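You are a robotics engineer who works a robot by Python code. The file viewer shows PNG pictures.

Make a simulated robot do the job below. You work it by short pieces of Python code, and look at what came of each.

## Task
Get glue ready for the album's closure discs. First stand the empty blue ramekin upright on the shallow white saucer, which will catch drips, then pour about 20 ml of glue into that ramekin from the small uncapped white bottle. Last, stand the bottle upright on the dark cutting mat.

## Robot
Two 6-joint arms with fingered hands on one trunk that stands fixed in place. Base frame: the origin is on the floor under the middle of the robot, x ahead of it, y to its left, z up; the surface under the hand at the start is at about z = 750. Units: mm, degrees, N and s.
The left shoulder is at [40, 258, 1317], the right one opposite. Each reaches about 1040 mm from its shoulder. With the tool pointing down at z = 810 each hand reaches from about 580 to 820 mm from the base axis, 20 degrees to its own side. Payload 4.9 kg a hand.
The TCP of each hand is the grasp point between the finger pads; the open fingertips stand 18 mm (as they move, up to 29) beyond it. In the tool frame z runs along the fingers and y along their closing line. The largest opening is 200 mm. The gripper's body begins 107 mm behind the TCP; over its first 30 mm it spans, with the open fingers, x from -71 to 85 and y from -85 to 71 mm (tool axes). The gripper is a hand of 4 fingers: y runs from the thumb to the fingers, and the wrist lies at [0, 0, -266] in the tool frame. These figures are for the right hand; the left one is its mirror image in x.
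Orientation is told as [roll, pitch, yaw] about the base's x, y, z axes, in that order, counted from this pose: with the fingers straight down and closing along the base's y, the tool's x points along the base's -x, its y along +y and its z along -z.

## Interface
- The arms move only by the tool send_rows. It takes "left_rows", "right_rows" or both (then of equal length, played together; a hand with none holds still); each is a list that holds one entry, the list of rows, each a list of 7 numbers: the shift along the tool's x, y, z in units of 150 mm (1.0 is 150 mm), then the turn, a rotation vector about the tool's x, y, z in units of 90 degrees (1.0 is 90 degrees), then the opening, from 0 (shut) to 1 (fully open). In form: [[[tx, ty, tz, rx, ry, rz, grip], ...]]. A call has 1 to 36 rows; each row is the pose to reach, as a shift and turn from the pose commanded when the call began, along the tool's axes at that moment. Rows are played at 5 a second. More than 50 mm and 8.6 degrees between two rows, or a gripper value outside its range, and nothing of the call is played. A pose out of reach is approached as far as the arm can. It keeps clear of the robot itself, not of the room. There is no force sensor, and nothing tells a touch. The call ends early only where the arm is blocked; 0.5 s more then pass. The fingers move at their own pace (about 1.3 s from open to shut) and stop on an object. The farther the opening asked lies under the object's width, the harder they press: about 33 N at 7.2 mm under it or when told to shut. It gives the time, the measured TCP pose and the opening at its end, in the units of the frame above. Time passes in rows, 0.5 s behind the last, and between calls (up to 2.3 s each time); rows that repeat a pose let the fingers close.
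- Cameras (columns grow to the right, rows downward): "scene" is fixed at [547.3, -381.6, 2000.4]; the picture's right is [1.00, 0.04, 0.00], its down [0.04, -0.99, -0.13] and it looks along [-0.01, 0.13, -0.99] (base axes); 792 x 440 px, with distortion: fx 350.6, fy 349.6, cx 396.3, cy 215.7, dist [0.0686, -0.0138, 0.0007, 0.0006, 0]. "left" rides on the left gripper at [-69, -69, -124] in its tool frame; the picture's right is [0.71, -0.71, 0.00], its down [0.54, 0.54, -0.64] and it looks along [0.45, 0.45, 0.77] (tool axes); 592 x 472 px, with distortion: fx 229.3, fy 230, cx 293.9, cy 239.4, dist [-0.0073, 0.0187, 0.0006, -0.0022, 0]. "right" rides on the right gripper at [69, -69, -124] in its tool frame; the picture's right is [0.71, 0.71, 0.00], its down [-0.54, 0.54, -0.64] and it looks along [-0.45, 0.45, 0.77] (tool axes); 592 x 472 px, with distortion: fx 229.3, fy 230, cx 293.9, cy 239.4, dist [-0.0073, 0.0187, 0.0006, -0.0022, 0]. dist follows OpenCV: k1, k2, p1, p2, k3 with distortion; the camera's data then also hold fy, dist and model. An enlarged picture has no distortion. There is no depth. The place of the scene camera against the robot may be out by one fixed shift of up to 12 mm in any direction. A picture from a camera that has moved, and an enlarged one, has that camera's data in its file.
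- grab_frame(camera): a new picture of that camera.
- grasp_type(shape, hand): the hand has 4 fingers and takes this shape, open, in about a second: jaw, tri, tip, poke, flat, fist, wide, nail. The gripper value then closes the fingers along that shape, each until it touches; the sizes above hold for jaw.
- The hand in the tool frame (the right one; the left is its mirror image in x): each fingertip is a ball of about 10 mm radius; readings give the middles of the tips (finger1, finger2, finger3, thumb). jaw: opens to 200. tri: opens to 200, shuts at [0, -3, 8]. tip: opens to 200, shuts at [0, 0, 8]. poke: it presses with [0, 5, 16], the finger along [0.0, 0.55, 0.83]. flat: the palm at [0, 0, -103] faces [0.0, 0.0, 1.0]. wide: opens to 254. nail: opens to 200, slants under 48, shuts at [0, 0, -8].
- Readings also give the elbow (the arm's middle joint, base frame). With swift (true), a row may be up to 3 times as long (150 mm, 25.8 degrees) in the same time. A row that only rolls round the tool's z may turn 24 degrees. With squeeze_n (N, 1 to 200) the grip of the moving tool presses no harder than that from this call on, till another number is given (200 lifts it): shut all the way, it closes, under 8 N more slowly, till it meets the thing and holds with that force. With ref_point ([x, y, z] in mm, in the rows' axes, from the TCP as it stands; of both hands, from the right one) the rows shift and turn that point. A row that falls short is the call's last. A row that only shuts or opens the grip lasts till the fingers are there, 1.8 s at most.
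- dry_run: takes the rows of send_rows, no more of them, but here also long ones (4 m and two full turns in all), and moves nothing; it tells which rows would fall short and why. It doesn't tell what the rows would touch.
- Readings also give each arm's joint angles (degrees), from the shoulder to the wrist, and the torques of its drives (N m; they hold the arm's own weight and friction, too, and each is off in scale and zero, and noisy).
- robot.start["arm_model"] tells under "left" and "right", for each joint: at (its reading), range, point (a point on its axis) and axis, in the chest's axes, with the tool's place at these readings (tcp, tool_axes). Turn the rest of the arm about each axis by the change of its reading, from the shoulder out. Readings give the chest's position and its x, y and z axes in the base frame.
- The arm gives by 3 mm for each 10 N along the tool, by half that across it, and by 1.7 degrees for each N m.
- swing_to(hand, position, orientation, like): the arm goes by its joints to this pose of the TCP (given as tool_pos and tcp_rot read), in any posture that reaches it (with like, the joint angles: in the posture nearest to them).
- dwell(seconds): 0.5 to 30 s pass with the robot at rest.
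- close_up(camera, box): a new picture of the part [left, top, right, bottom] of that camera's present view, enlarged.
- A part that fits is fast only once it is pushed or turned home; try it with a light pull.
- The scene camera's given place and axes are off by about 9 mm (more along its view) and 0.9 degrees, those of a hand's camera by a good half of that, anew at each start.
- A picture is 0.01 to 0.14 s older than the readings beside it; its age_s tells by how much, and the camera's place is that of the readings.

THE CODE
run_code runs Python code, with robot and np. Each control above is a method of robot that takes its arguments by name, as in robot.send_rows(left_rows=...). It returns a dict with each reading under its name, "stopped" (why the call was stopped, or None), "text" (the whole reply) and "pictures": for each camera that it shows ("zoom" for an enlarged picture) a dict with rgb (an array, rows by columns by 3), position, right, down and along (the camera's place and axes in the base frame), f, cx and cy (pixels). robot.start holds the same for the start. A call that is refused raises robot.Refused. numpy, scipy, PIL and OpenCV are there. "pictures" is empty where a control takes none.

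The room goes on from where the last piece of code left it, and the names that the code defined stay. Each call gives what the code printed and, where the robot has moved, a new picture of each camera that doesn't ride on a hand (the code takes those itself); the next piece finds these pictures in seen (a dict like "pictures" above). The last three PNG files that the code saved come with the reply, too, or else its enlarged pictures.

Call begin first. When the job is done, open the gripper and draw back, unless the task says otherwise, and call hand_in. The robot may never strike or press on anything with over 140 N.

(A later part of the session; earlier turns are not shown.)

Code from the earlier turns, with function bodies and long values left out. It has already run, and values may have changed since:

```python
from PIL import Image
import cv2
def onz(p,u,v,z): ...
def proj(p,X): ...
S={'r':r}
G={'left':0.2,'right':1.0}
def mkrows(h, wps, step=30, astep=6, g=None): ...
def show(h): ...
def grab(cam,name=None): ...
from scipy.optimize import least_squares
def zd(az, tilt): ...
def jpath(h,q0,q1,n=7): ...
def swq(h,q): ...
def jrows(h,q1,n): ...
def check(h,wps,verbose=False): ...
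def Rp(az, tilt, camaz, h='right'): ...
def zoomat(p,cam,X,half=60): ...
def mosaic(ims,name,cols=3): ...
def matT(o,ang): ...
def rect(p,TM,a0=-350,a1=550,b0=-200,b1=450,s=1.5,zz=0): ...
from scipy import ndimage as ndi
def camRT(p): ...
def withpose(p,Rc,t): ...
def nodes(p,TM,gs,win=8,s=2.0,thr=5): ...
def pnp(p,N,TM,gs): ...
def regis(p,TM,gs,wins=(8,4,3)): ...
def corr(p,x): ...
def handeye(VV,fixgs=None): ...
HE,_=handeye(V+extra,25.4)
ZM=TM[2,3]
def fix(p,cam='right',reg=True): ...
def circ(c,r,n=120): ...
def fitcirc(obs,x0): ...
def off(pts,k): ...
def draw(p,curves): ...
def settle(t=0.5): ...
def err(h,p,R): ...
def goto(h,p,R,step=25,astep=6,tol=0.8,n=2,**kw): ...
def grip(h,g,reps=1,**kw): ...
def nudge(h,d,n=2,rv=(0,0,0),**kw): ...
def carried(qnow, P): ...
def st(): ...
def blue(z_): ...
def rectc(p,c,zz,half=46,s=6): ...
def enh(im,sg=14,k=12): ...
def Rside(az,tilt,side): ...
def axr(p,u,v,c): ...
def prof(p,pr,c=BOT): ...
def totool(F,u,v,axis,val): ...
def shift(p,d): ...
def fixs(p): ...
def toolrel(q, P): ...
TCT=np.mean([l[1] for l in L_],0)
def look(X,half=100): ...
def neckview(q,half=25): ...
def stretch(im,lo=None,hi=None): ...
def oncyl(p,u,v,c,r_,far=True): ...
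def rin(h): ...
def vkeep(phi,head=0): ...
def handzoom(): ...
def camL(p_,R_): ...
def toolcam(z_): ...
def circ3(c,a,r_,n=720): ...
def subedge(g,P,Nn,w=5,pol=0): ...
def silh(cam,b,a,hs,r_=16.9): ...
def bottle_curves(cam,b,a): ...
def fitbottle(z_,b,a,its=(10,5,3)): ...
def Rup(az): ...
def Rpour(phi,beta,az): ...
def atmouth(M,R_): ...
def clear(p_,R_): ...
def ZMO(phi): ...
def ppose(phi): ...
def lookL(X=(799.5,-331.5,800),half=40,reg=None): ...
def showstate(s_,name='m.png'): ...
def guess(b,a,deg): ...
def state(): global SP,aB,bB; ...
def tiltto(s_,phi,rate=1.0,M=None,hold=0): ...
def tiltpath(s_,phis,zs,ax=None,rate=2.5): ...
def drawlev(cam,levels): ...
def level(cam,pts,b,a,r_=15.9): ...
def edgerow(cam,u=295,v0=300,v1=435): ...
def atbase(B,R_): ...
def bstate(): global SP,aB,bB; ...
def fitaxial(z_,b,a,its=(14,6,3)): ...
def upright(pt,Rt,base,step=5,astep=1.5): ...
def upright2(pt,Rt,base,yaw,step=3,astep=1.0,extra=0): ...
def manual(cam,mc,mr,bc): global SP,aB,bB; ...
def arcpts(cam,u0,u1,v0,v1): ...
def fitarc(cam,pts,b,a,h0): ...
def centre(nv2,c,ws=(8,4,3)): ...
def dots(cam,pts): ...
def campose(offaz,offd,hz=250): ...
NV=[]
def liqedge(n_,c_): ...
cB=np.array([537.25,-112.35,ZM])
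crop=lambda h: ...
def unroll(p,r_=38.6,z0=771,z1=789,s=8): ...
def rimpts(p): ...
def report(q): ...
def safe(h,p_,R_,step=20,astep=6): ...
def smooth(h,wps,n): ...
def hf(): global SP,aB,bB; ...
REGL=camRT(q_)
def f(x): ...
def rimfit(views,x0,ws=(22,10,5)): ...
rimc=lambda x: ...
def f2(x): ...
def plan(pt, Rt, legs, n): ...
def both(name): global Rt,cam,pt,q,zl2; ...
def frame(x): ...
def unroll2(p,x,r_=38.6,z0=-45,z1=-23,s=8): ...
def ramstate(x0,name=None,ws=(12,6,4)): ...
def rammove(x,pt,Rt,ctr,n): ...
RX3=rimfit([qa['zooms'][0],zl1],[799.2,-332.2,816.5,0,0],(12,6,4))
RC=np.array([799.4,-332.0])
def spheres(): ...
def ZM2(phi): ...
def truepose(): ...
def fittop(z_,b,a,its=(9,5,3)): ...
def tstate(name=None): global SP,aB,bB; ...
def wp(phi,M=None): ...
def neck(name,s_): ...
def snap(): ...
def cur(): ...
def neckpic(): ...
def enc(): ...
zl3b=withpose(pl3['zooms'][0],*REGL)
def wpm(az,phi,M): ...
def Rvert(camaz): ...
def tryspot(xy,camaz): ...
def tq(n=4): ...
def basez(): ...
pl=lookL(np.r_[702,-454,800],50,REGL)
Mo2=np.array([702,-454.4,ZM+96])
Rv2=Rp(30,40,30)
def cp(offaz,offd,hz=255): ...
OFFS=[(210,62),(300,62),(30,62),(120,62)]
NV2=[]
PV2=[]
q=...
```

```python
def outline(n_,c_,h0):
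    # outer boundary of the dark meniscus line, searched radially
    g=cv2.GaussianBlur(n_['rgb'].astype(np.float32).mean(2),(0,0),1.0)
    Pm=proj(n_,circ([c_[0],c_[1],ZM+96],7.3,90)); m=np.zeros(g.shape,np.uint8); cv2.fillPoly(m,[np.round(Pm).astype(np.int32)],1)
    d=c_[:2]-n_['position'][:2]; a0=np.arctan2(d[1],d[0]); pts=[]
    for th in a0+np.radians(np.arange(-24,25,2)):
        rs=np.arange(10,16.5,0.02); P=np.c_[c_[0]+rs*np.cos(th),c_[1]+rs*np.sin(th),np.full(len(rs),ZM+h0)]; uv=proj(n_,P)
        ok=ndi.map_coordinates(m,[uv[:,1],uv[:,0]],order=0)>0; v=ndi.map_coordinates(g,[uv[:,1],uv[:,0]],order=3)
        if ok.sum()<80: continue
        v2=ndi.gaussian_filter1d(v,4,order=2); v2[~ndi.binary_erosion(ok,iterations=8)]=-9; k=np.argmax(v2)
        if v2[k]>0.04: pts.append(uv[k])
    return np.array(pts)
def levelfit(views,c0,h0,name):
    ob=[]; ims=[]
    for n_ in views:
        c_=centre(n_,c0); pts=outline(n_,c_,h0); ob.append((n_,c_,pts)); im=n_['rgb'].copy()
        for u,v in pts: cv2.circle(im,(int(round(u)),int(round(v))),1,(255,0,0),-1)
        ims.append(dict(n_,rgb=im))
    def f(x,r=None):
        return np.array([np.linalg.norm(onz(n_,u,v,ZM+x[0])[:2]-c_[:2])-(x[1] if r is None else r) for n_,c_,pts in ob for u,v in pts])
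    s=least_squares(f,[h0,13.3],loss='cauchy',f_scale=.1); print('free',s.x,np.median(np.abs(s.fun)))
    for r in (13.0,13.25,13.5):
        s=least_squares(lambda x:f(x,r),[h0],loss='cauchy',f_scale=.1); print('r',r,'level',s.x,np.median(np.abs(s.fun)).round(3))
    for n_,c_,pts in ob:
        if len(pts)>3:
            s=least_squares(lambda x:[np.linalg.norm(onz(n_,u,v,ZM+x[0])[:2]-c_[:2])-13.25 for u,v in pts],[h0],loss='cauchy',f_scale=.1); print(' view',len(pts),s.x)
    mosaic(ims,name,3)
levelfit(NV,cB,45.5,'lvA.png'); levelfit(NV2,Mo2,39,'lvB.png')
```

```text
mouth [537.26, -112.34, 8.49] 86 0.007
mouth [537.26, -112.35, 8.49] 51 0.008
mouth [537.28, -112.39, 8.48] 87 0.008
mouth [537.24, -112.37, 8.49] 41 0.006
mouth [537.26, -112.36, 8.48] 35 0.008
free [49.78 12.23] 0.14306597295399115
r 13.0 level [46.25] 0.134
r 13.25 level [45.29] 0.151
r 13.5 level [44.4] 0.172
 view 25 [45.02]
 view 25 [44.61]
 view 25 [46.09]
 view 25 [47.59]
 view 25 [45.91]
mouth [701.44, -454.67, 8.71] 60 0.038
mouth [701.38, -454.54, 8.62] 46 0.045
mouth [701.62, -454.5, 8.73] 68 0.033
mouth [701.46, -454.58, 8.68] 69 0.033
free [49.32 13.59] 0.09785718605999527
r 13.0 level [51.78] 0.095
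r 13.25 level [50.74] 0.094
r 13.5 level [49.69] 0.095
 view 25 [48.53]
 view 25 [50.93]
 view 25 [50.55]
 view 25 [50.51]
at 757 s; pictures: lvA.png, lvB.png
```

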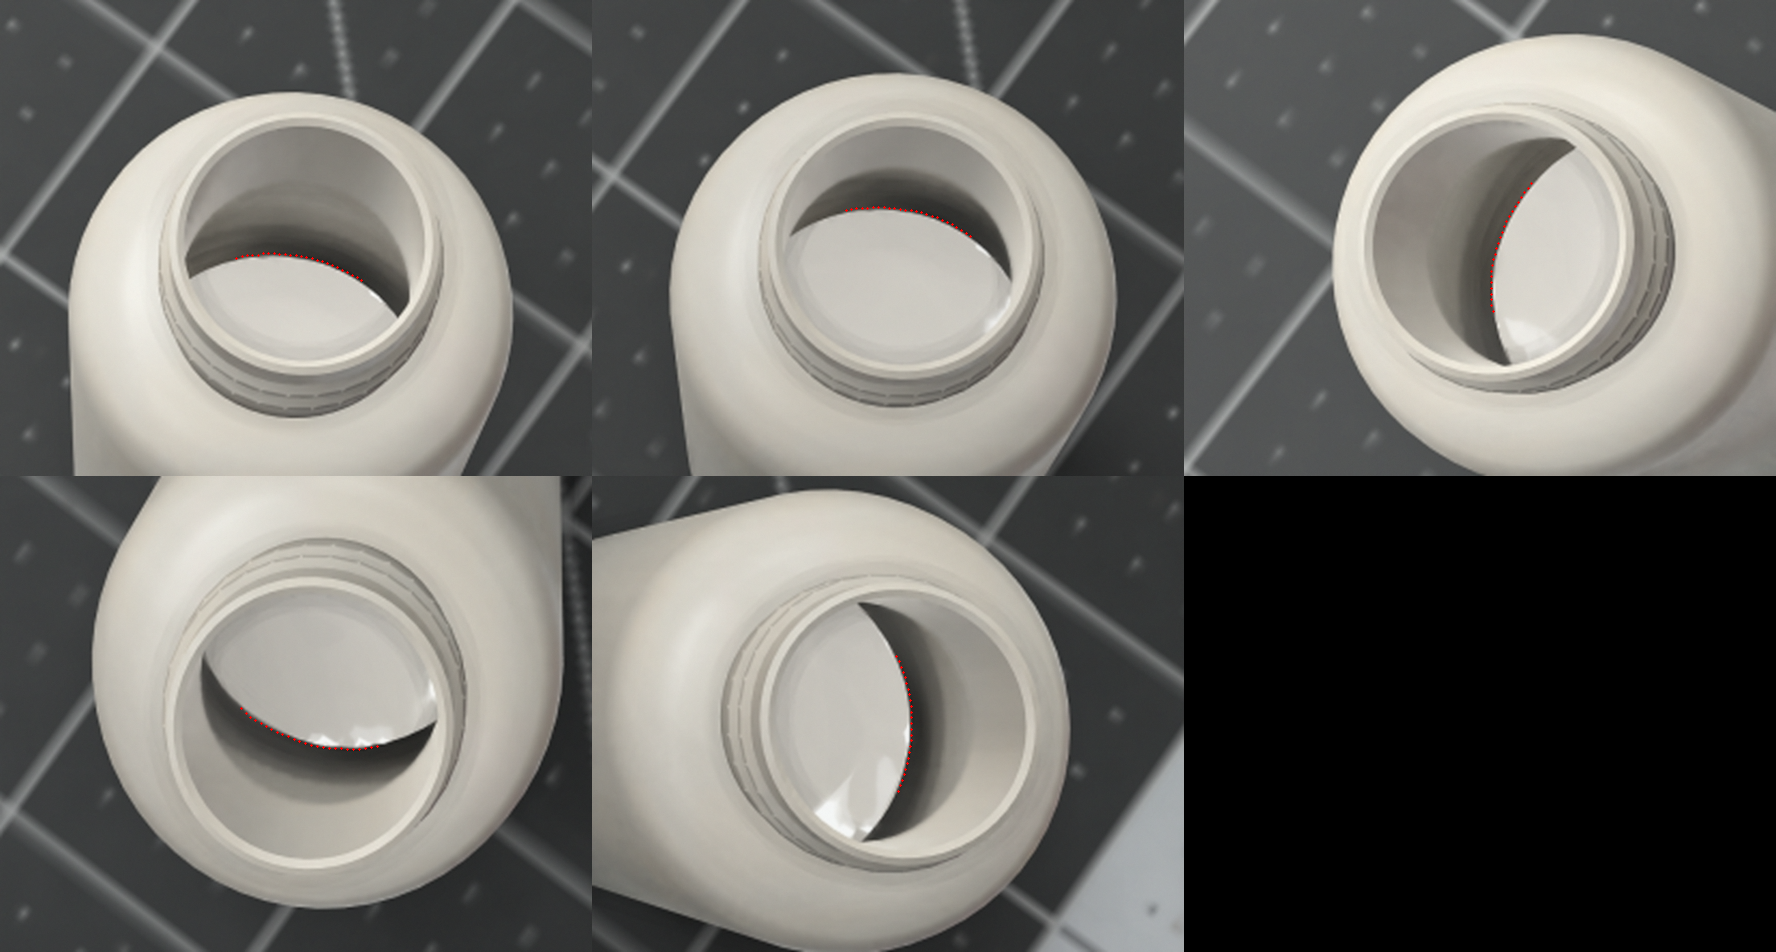

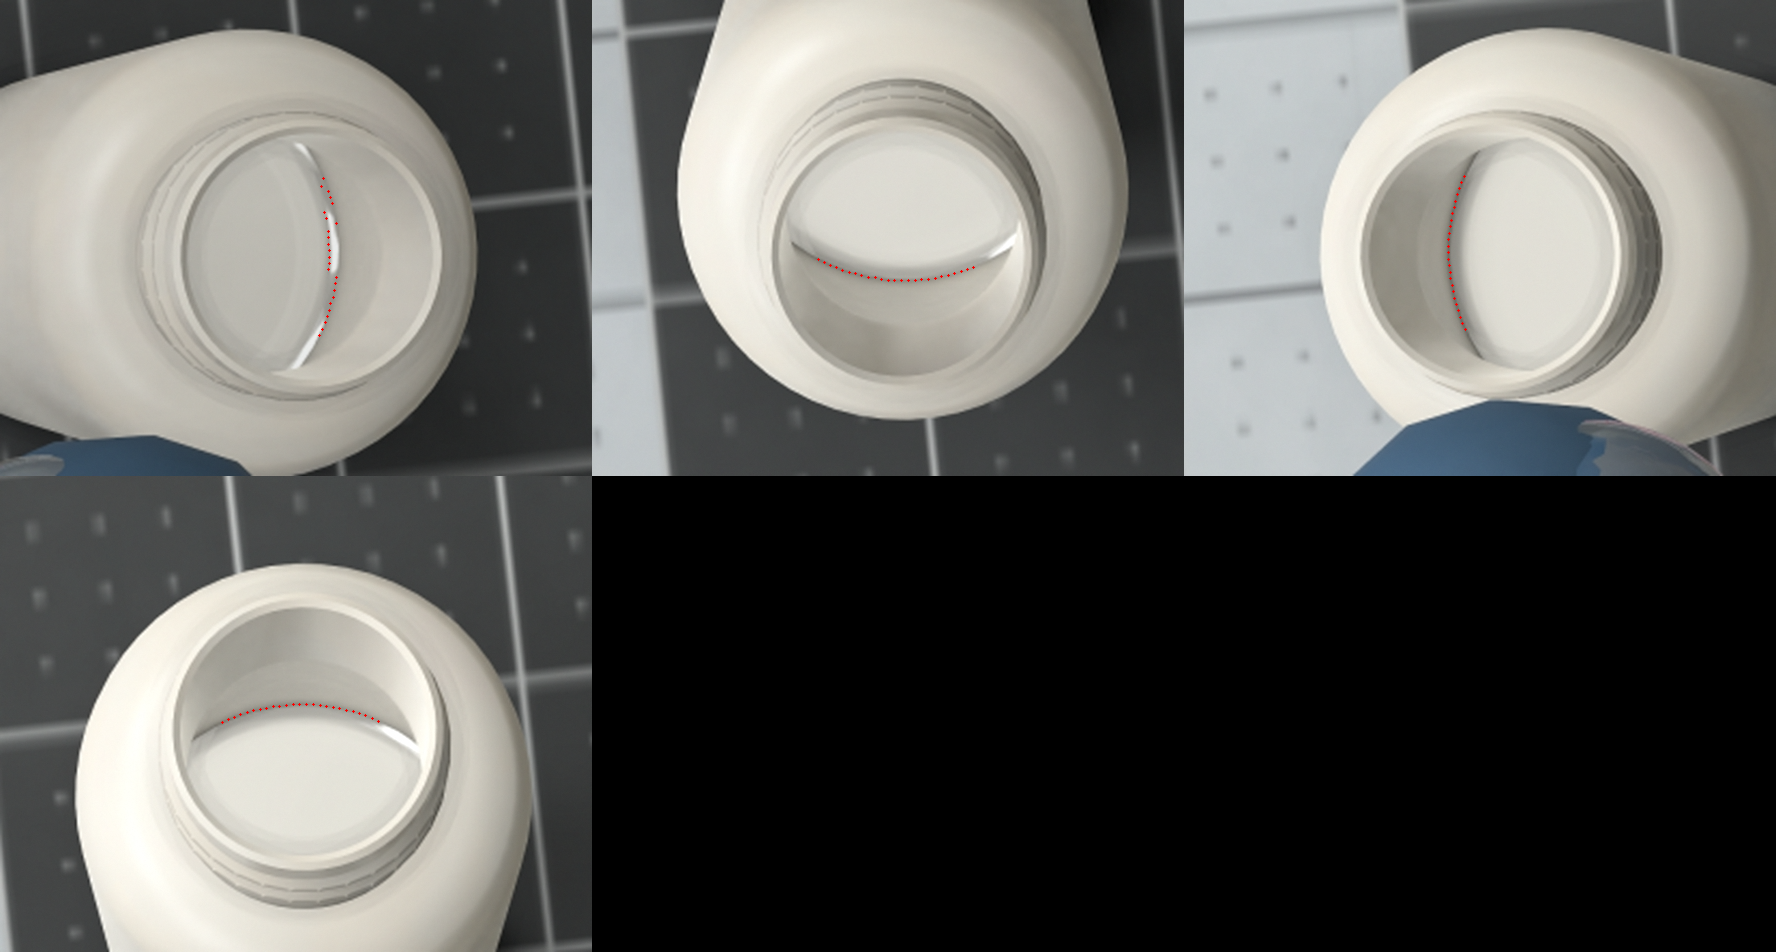

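```python
def outline2(n_,c_,h0,r0):
    g=cv2.GaussianBlur(n_['rgb'].astype(np.float32).mean(2),(0,0),0.8)
    Pm=proj(n_,circ([c_[0],c_[1],ZM+96],8.0,90)); m=np.zeros(g.shape,np.uint8); cv2.fillPoly(m,[np.round(Pm).astype(np.int32)],1)
    d=c_[:2]-n_['position'][:2]; a0=np.arctan2(d[1],d[0]); pts=[]
    for th in a0+np.radians(np.arange(-45,46,1.5)):
        rs=np.arange(r0-0.7,r0+0.7,0.01); P=np.c_[c_[0]+rs*np.cos(th),c_[1]+rs*np.sin(th),np.full(len(rs),ZM+h0)]; uv=proj(n_,P)
        ok=ndi.map_coordinates(m,[uv[:,1],uv[:,0]],order=0)>0; v=ndi.map_coordinates(g,[uv[:,1],uv[:,0]],order=3)
        if ok.mean()<0.75: continue
        v1=ndi.gaussian_filter1d(v,4,order=1); a=np.abs(v1); a[~ok]=0
        pk=[k for k in range(5,len(a)-5) if a[k]==a[k-5:k+6].max() and a[k]>0.5]
        if pk: pts.append(uv[pk[-1]])   # outermost sharp edge
    return np.array(pts)
ob=[]; ims=[]
for n_ in NV2:
    c_=centre(n_,Mo2); pts=outline2(n_,c_,39.4,15.95); ob.append((n_,c_,pts)); im=n_['rgb'].copy()
    for u,v in pts: cv2.circle(im,(int(round(u)),int(round(v))),1,(255,0,0),-1)
    ims.append(dict(n_,rgb=im)); fitarc(n_,pts,c_,np.array([0,0,1.]),39.4)
def f(x,r=None): return np.array([np.linalg.norm(onz(n_,u,v,ZM+x[0])[:2]-c_[:2])-(x[1] if r is None else r) for n_,c_,pts in ob for u,v in pts])
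s=least_squares(f,[39,15.9],loss='cauchy',f_scale=.1); print('free',s.x,np.median(np.abs(s.fun)))
s=least_squares(lambda x:f(x,15.95),[39.],loss='cauchy',f_scale=.1); print('r 15.95',s.x,np.median(np.abs(s.fun)), 'ml out',(66.4-s.x[0])*0.799)
mosaic(ims,'lvC.png',2)
xr=rimfit([PV2[0],PV2[2],PV2[3]],RX3,ws=(10,5))
```

```text
mouth [701.44, -454.67, 8.71] 60 0.038
level 39.4 r 16.40 side 0.10 med 0.119
mouth [701.38, -454.54, 8.62] 46 0.045
level 40.3 r 16.07 side -0.38 med 0.019
mouth [701.62, -454.5, 8.73] 68 0.033
level 38.6 r 16.13 side -0.23 med 0.020
mouth [701.46, -454.58, 8.68] 69 0.033
level 39.4 r 16.18 side 0.36 med 0.020
free [45.29 14.75] 0.13608137848270463
r 15.95 [40.32] 0.1632714914185449 ml out 20.83407789588355
rim [799.39, -332.84, 815.66, -1.13, 0.56] [90, 90, 90] 0.06
at 757 s; pictures: lvC.png
```

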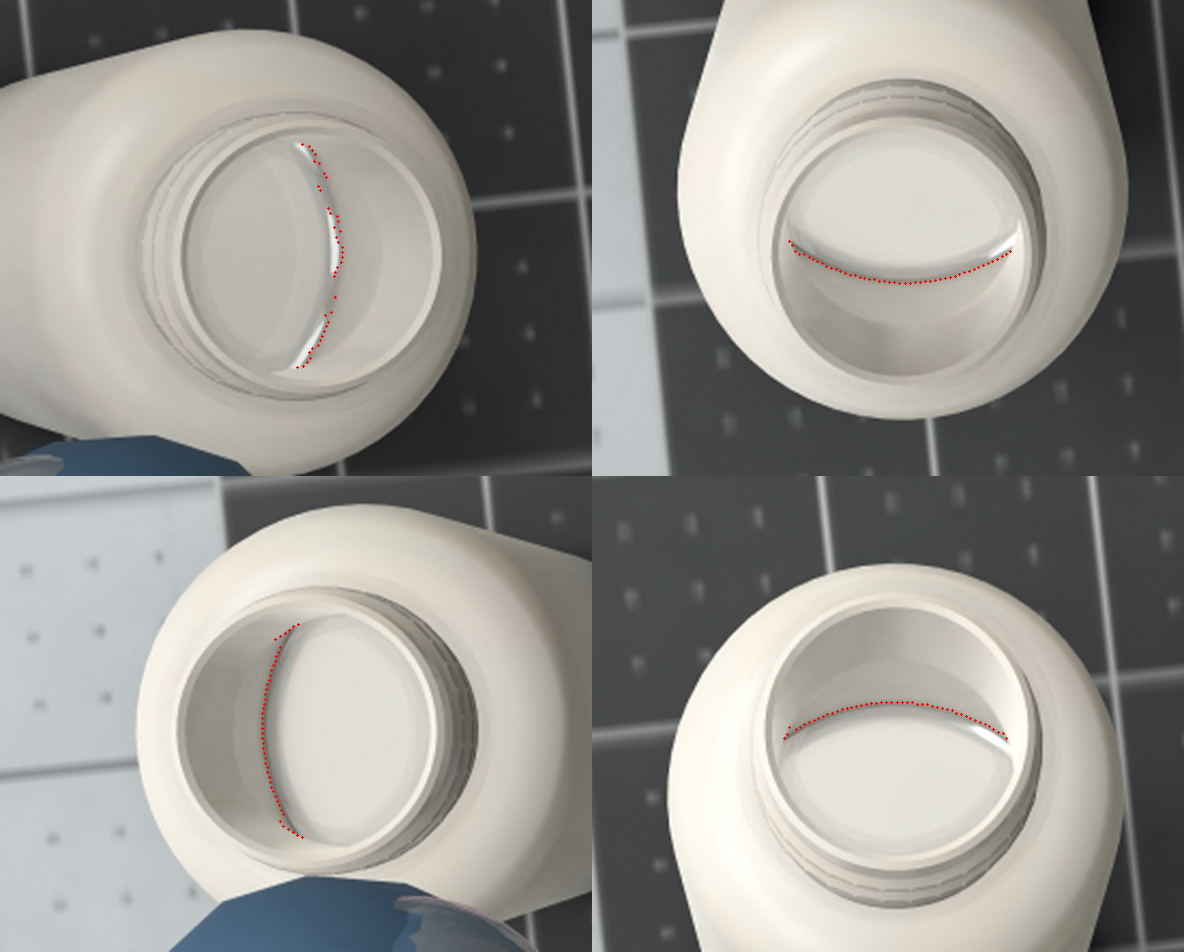

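```python
safe('right',[680,-390,965],Rp(30,35,30),15,4)
grip('right',1.0,2)
qa_=look(np.r_[RC,770],75); zd_=withpose(zoomat(dict(qa_,zooms=[]),'right',np.r_[750,-385,ZM],60),*camRT(qa_))
pl=lookL(np.r_[RC,785],45,REGL); pl_b=lookL(np.r_[701.5,-454.6,800],30,REGL)
mosaic([qa_['zooms'][0],zd_,pl['zooms'][0],pl_b['zooms'][0]],'last1.png',2)
for h_,P_,R__ in [('right',[620,-330,1010],Rp(10,25,30))]:
    print(robot.dry_run(right_rows=[mkrows(h_,[(P_,R__)],20,5)])['text'][:400])
```

```text
right t 759.2 pos [679.8, -391.2, 966.7] rot [-26.5, 24.0, 159.1] w 76.1 q [19.6, 35.3, 0.0, 96.3, 81.8, -99.0, 141.8] elb [174.3, -475.2, 1039.6] stopped None
grip 199.1 [[110.4, -0.1, 7.6], [-0.3, 109.8, 8.1], [-109.8, -0.3, 8.2], [0.2, -109.9, 7.1]]
reg 199 198 0.16 [ 0.86 -0.16 -0.59]
every row is in reach
right fingertips at the last pose, as now bent (base frame): [[721.0, -358.0, 1044.0], [600.0, -434.0, 983.0], [527.0, -298.0, 960.0], [649.0, -223.0, 1021.0]]
at 762 s; pictures: scene, last1.png
```

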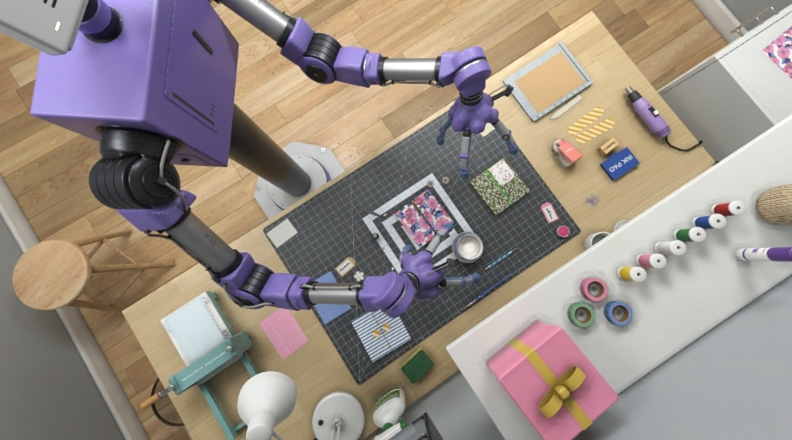

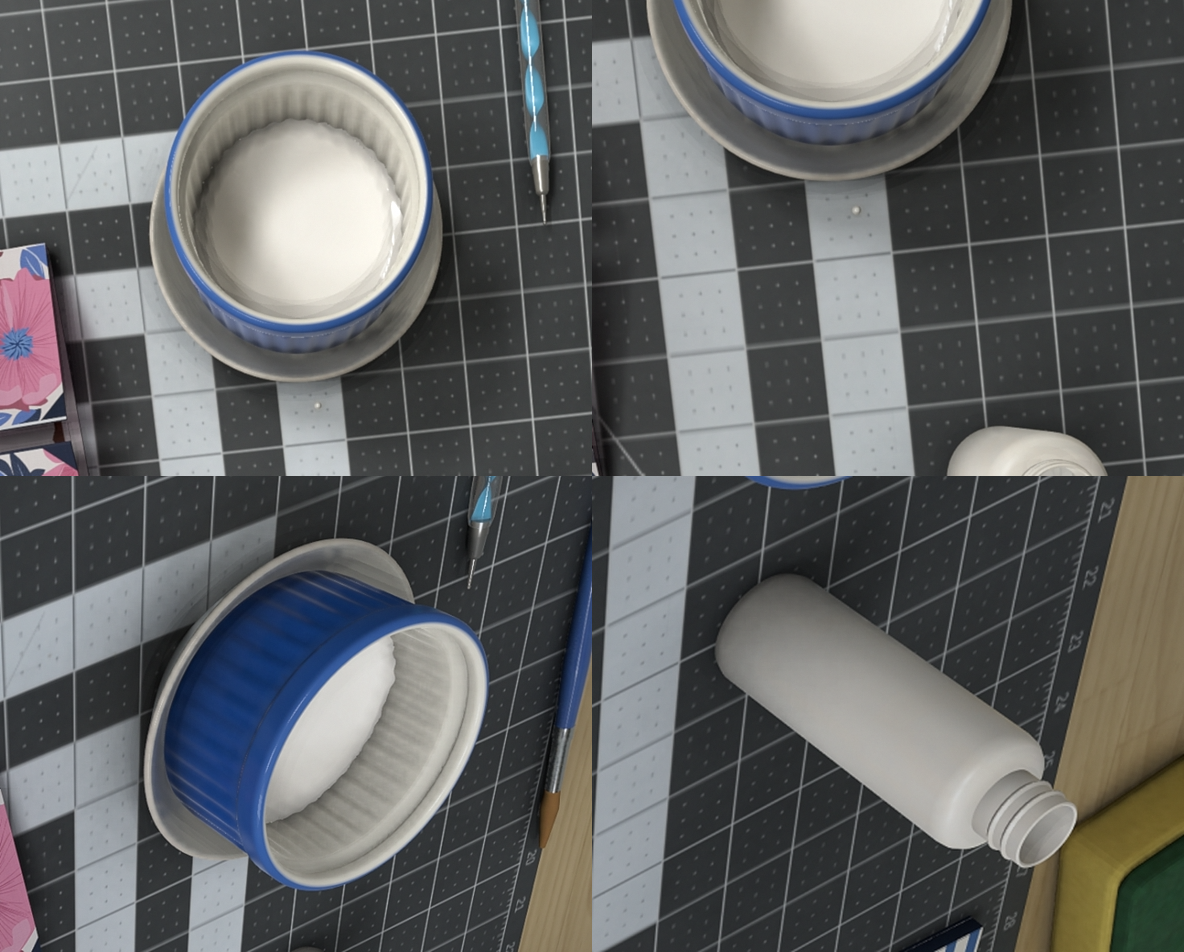

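```python
safe('right',[620,-330,1010],Rp(10,25,30),20,5)
safe('left',[775,90,985],Rp(-35,22,15,'left')); safe('left',[770,230,1000],Rp(0,12,-15,'left'))
settle(3.0)
qe=look(np.r_[750,-390,790],110)
print('rim check'); ze=withpose(zoomat(dict(qe,zooms=[]),'right',np.r_[RC,800],45),*camRT(qe)); xr=rimfit([ze,zl3b,PV2[0],PV2[2]],RX3,ws=(10,5))
zb_=qe['zooms'][0]; ze_d=draw(zb_,bottle_curves(zb_,np.array([701.5,-454.6,ZM]),np.array([0,0,1.])))
a0=robot.start['pictures']['scene']['rgb']; a1=robot.grab_frame(camera='scene')['pictures']['scene']['rgb']
df=np.clip(np.abs(cv2.GaussianBlur(a0.astype(np.float32),(0,0),1)-cv2.GaussianBlur(a1.astype(np.float32),(0,0),1))*4,0,255).astype(np.uint8)
Image.fromarray(np.vstack([np.hstack([a0,a1]),np.hstack([df,np.zeros_like(df)])])).save('endcmp.png')
mosaic([ze_d,ze],'endv.png',2)
```

```text
right t 763.5 pos [622.1, -329.3, 1009.2] rot [-11.1, 22.6, 162.9] w 199.1 q [21.7, 20.8, 0.0, 112.3, 77.7, -136.6, 166.7] elb [198.6, -388.8, 1005.6] stopped None
left t 765.7 pos [777.9, 87.1, 983.1] rot [-21.9, 1.9, 59.6] w 199.8 q [45.9, -12.1, 0.0, 69.5, 141.4, 118.8, -62.6] elb [323.2, 178.9, 1086.0] stopped None
left t 768.1 pos [770.7, 232.0, 1003.9] rot [-6.1, -10.6, 30.4] w 199.8 q [50.3, -2.7, 0.0, 67.7, 127.9, 134.3, -109.0] elb [346.8, 239.8, 1104.0] stopped None
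reg 251 249 0.17 [ 1.5  -0.15  0.36]
rim check
rim [799.32, -333.08, 816.15, -0.58, 0.38] [75, 62, 90, 90] 0.15
at 771 s; pictures: scene, endcmp.png, endv.png
```

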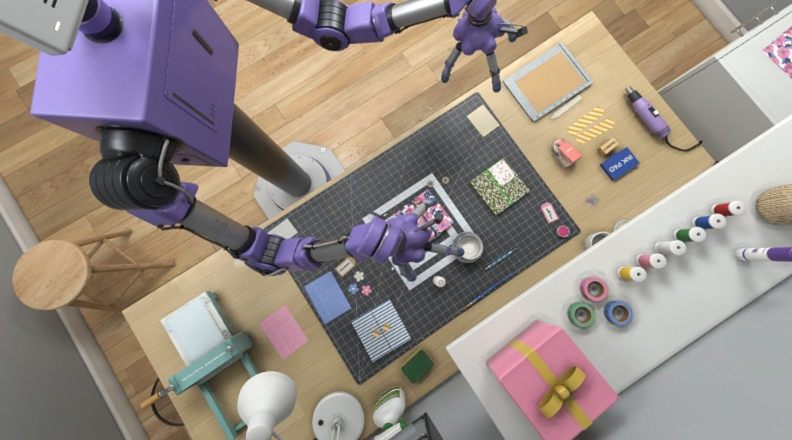

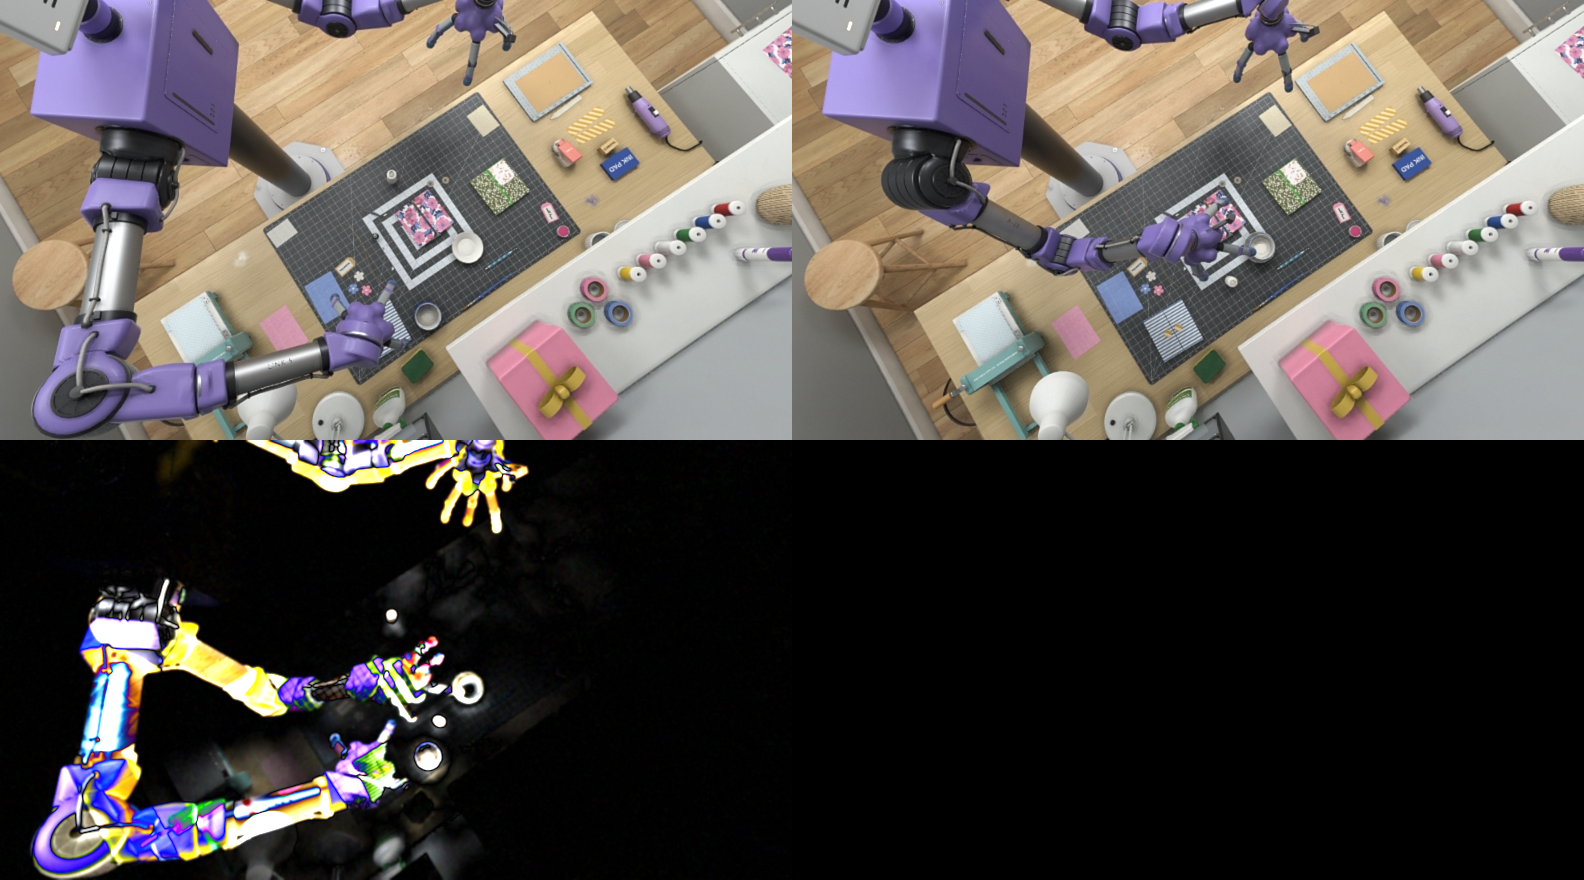

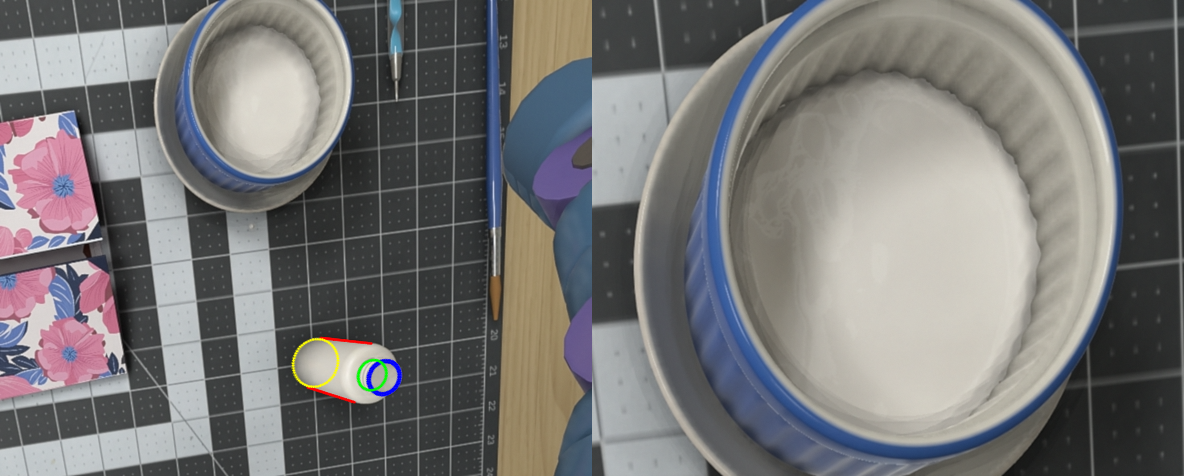

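Request:
hand_in()

```text
Handed in.
```

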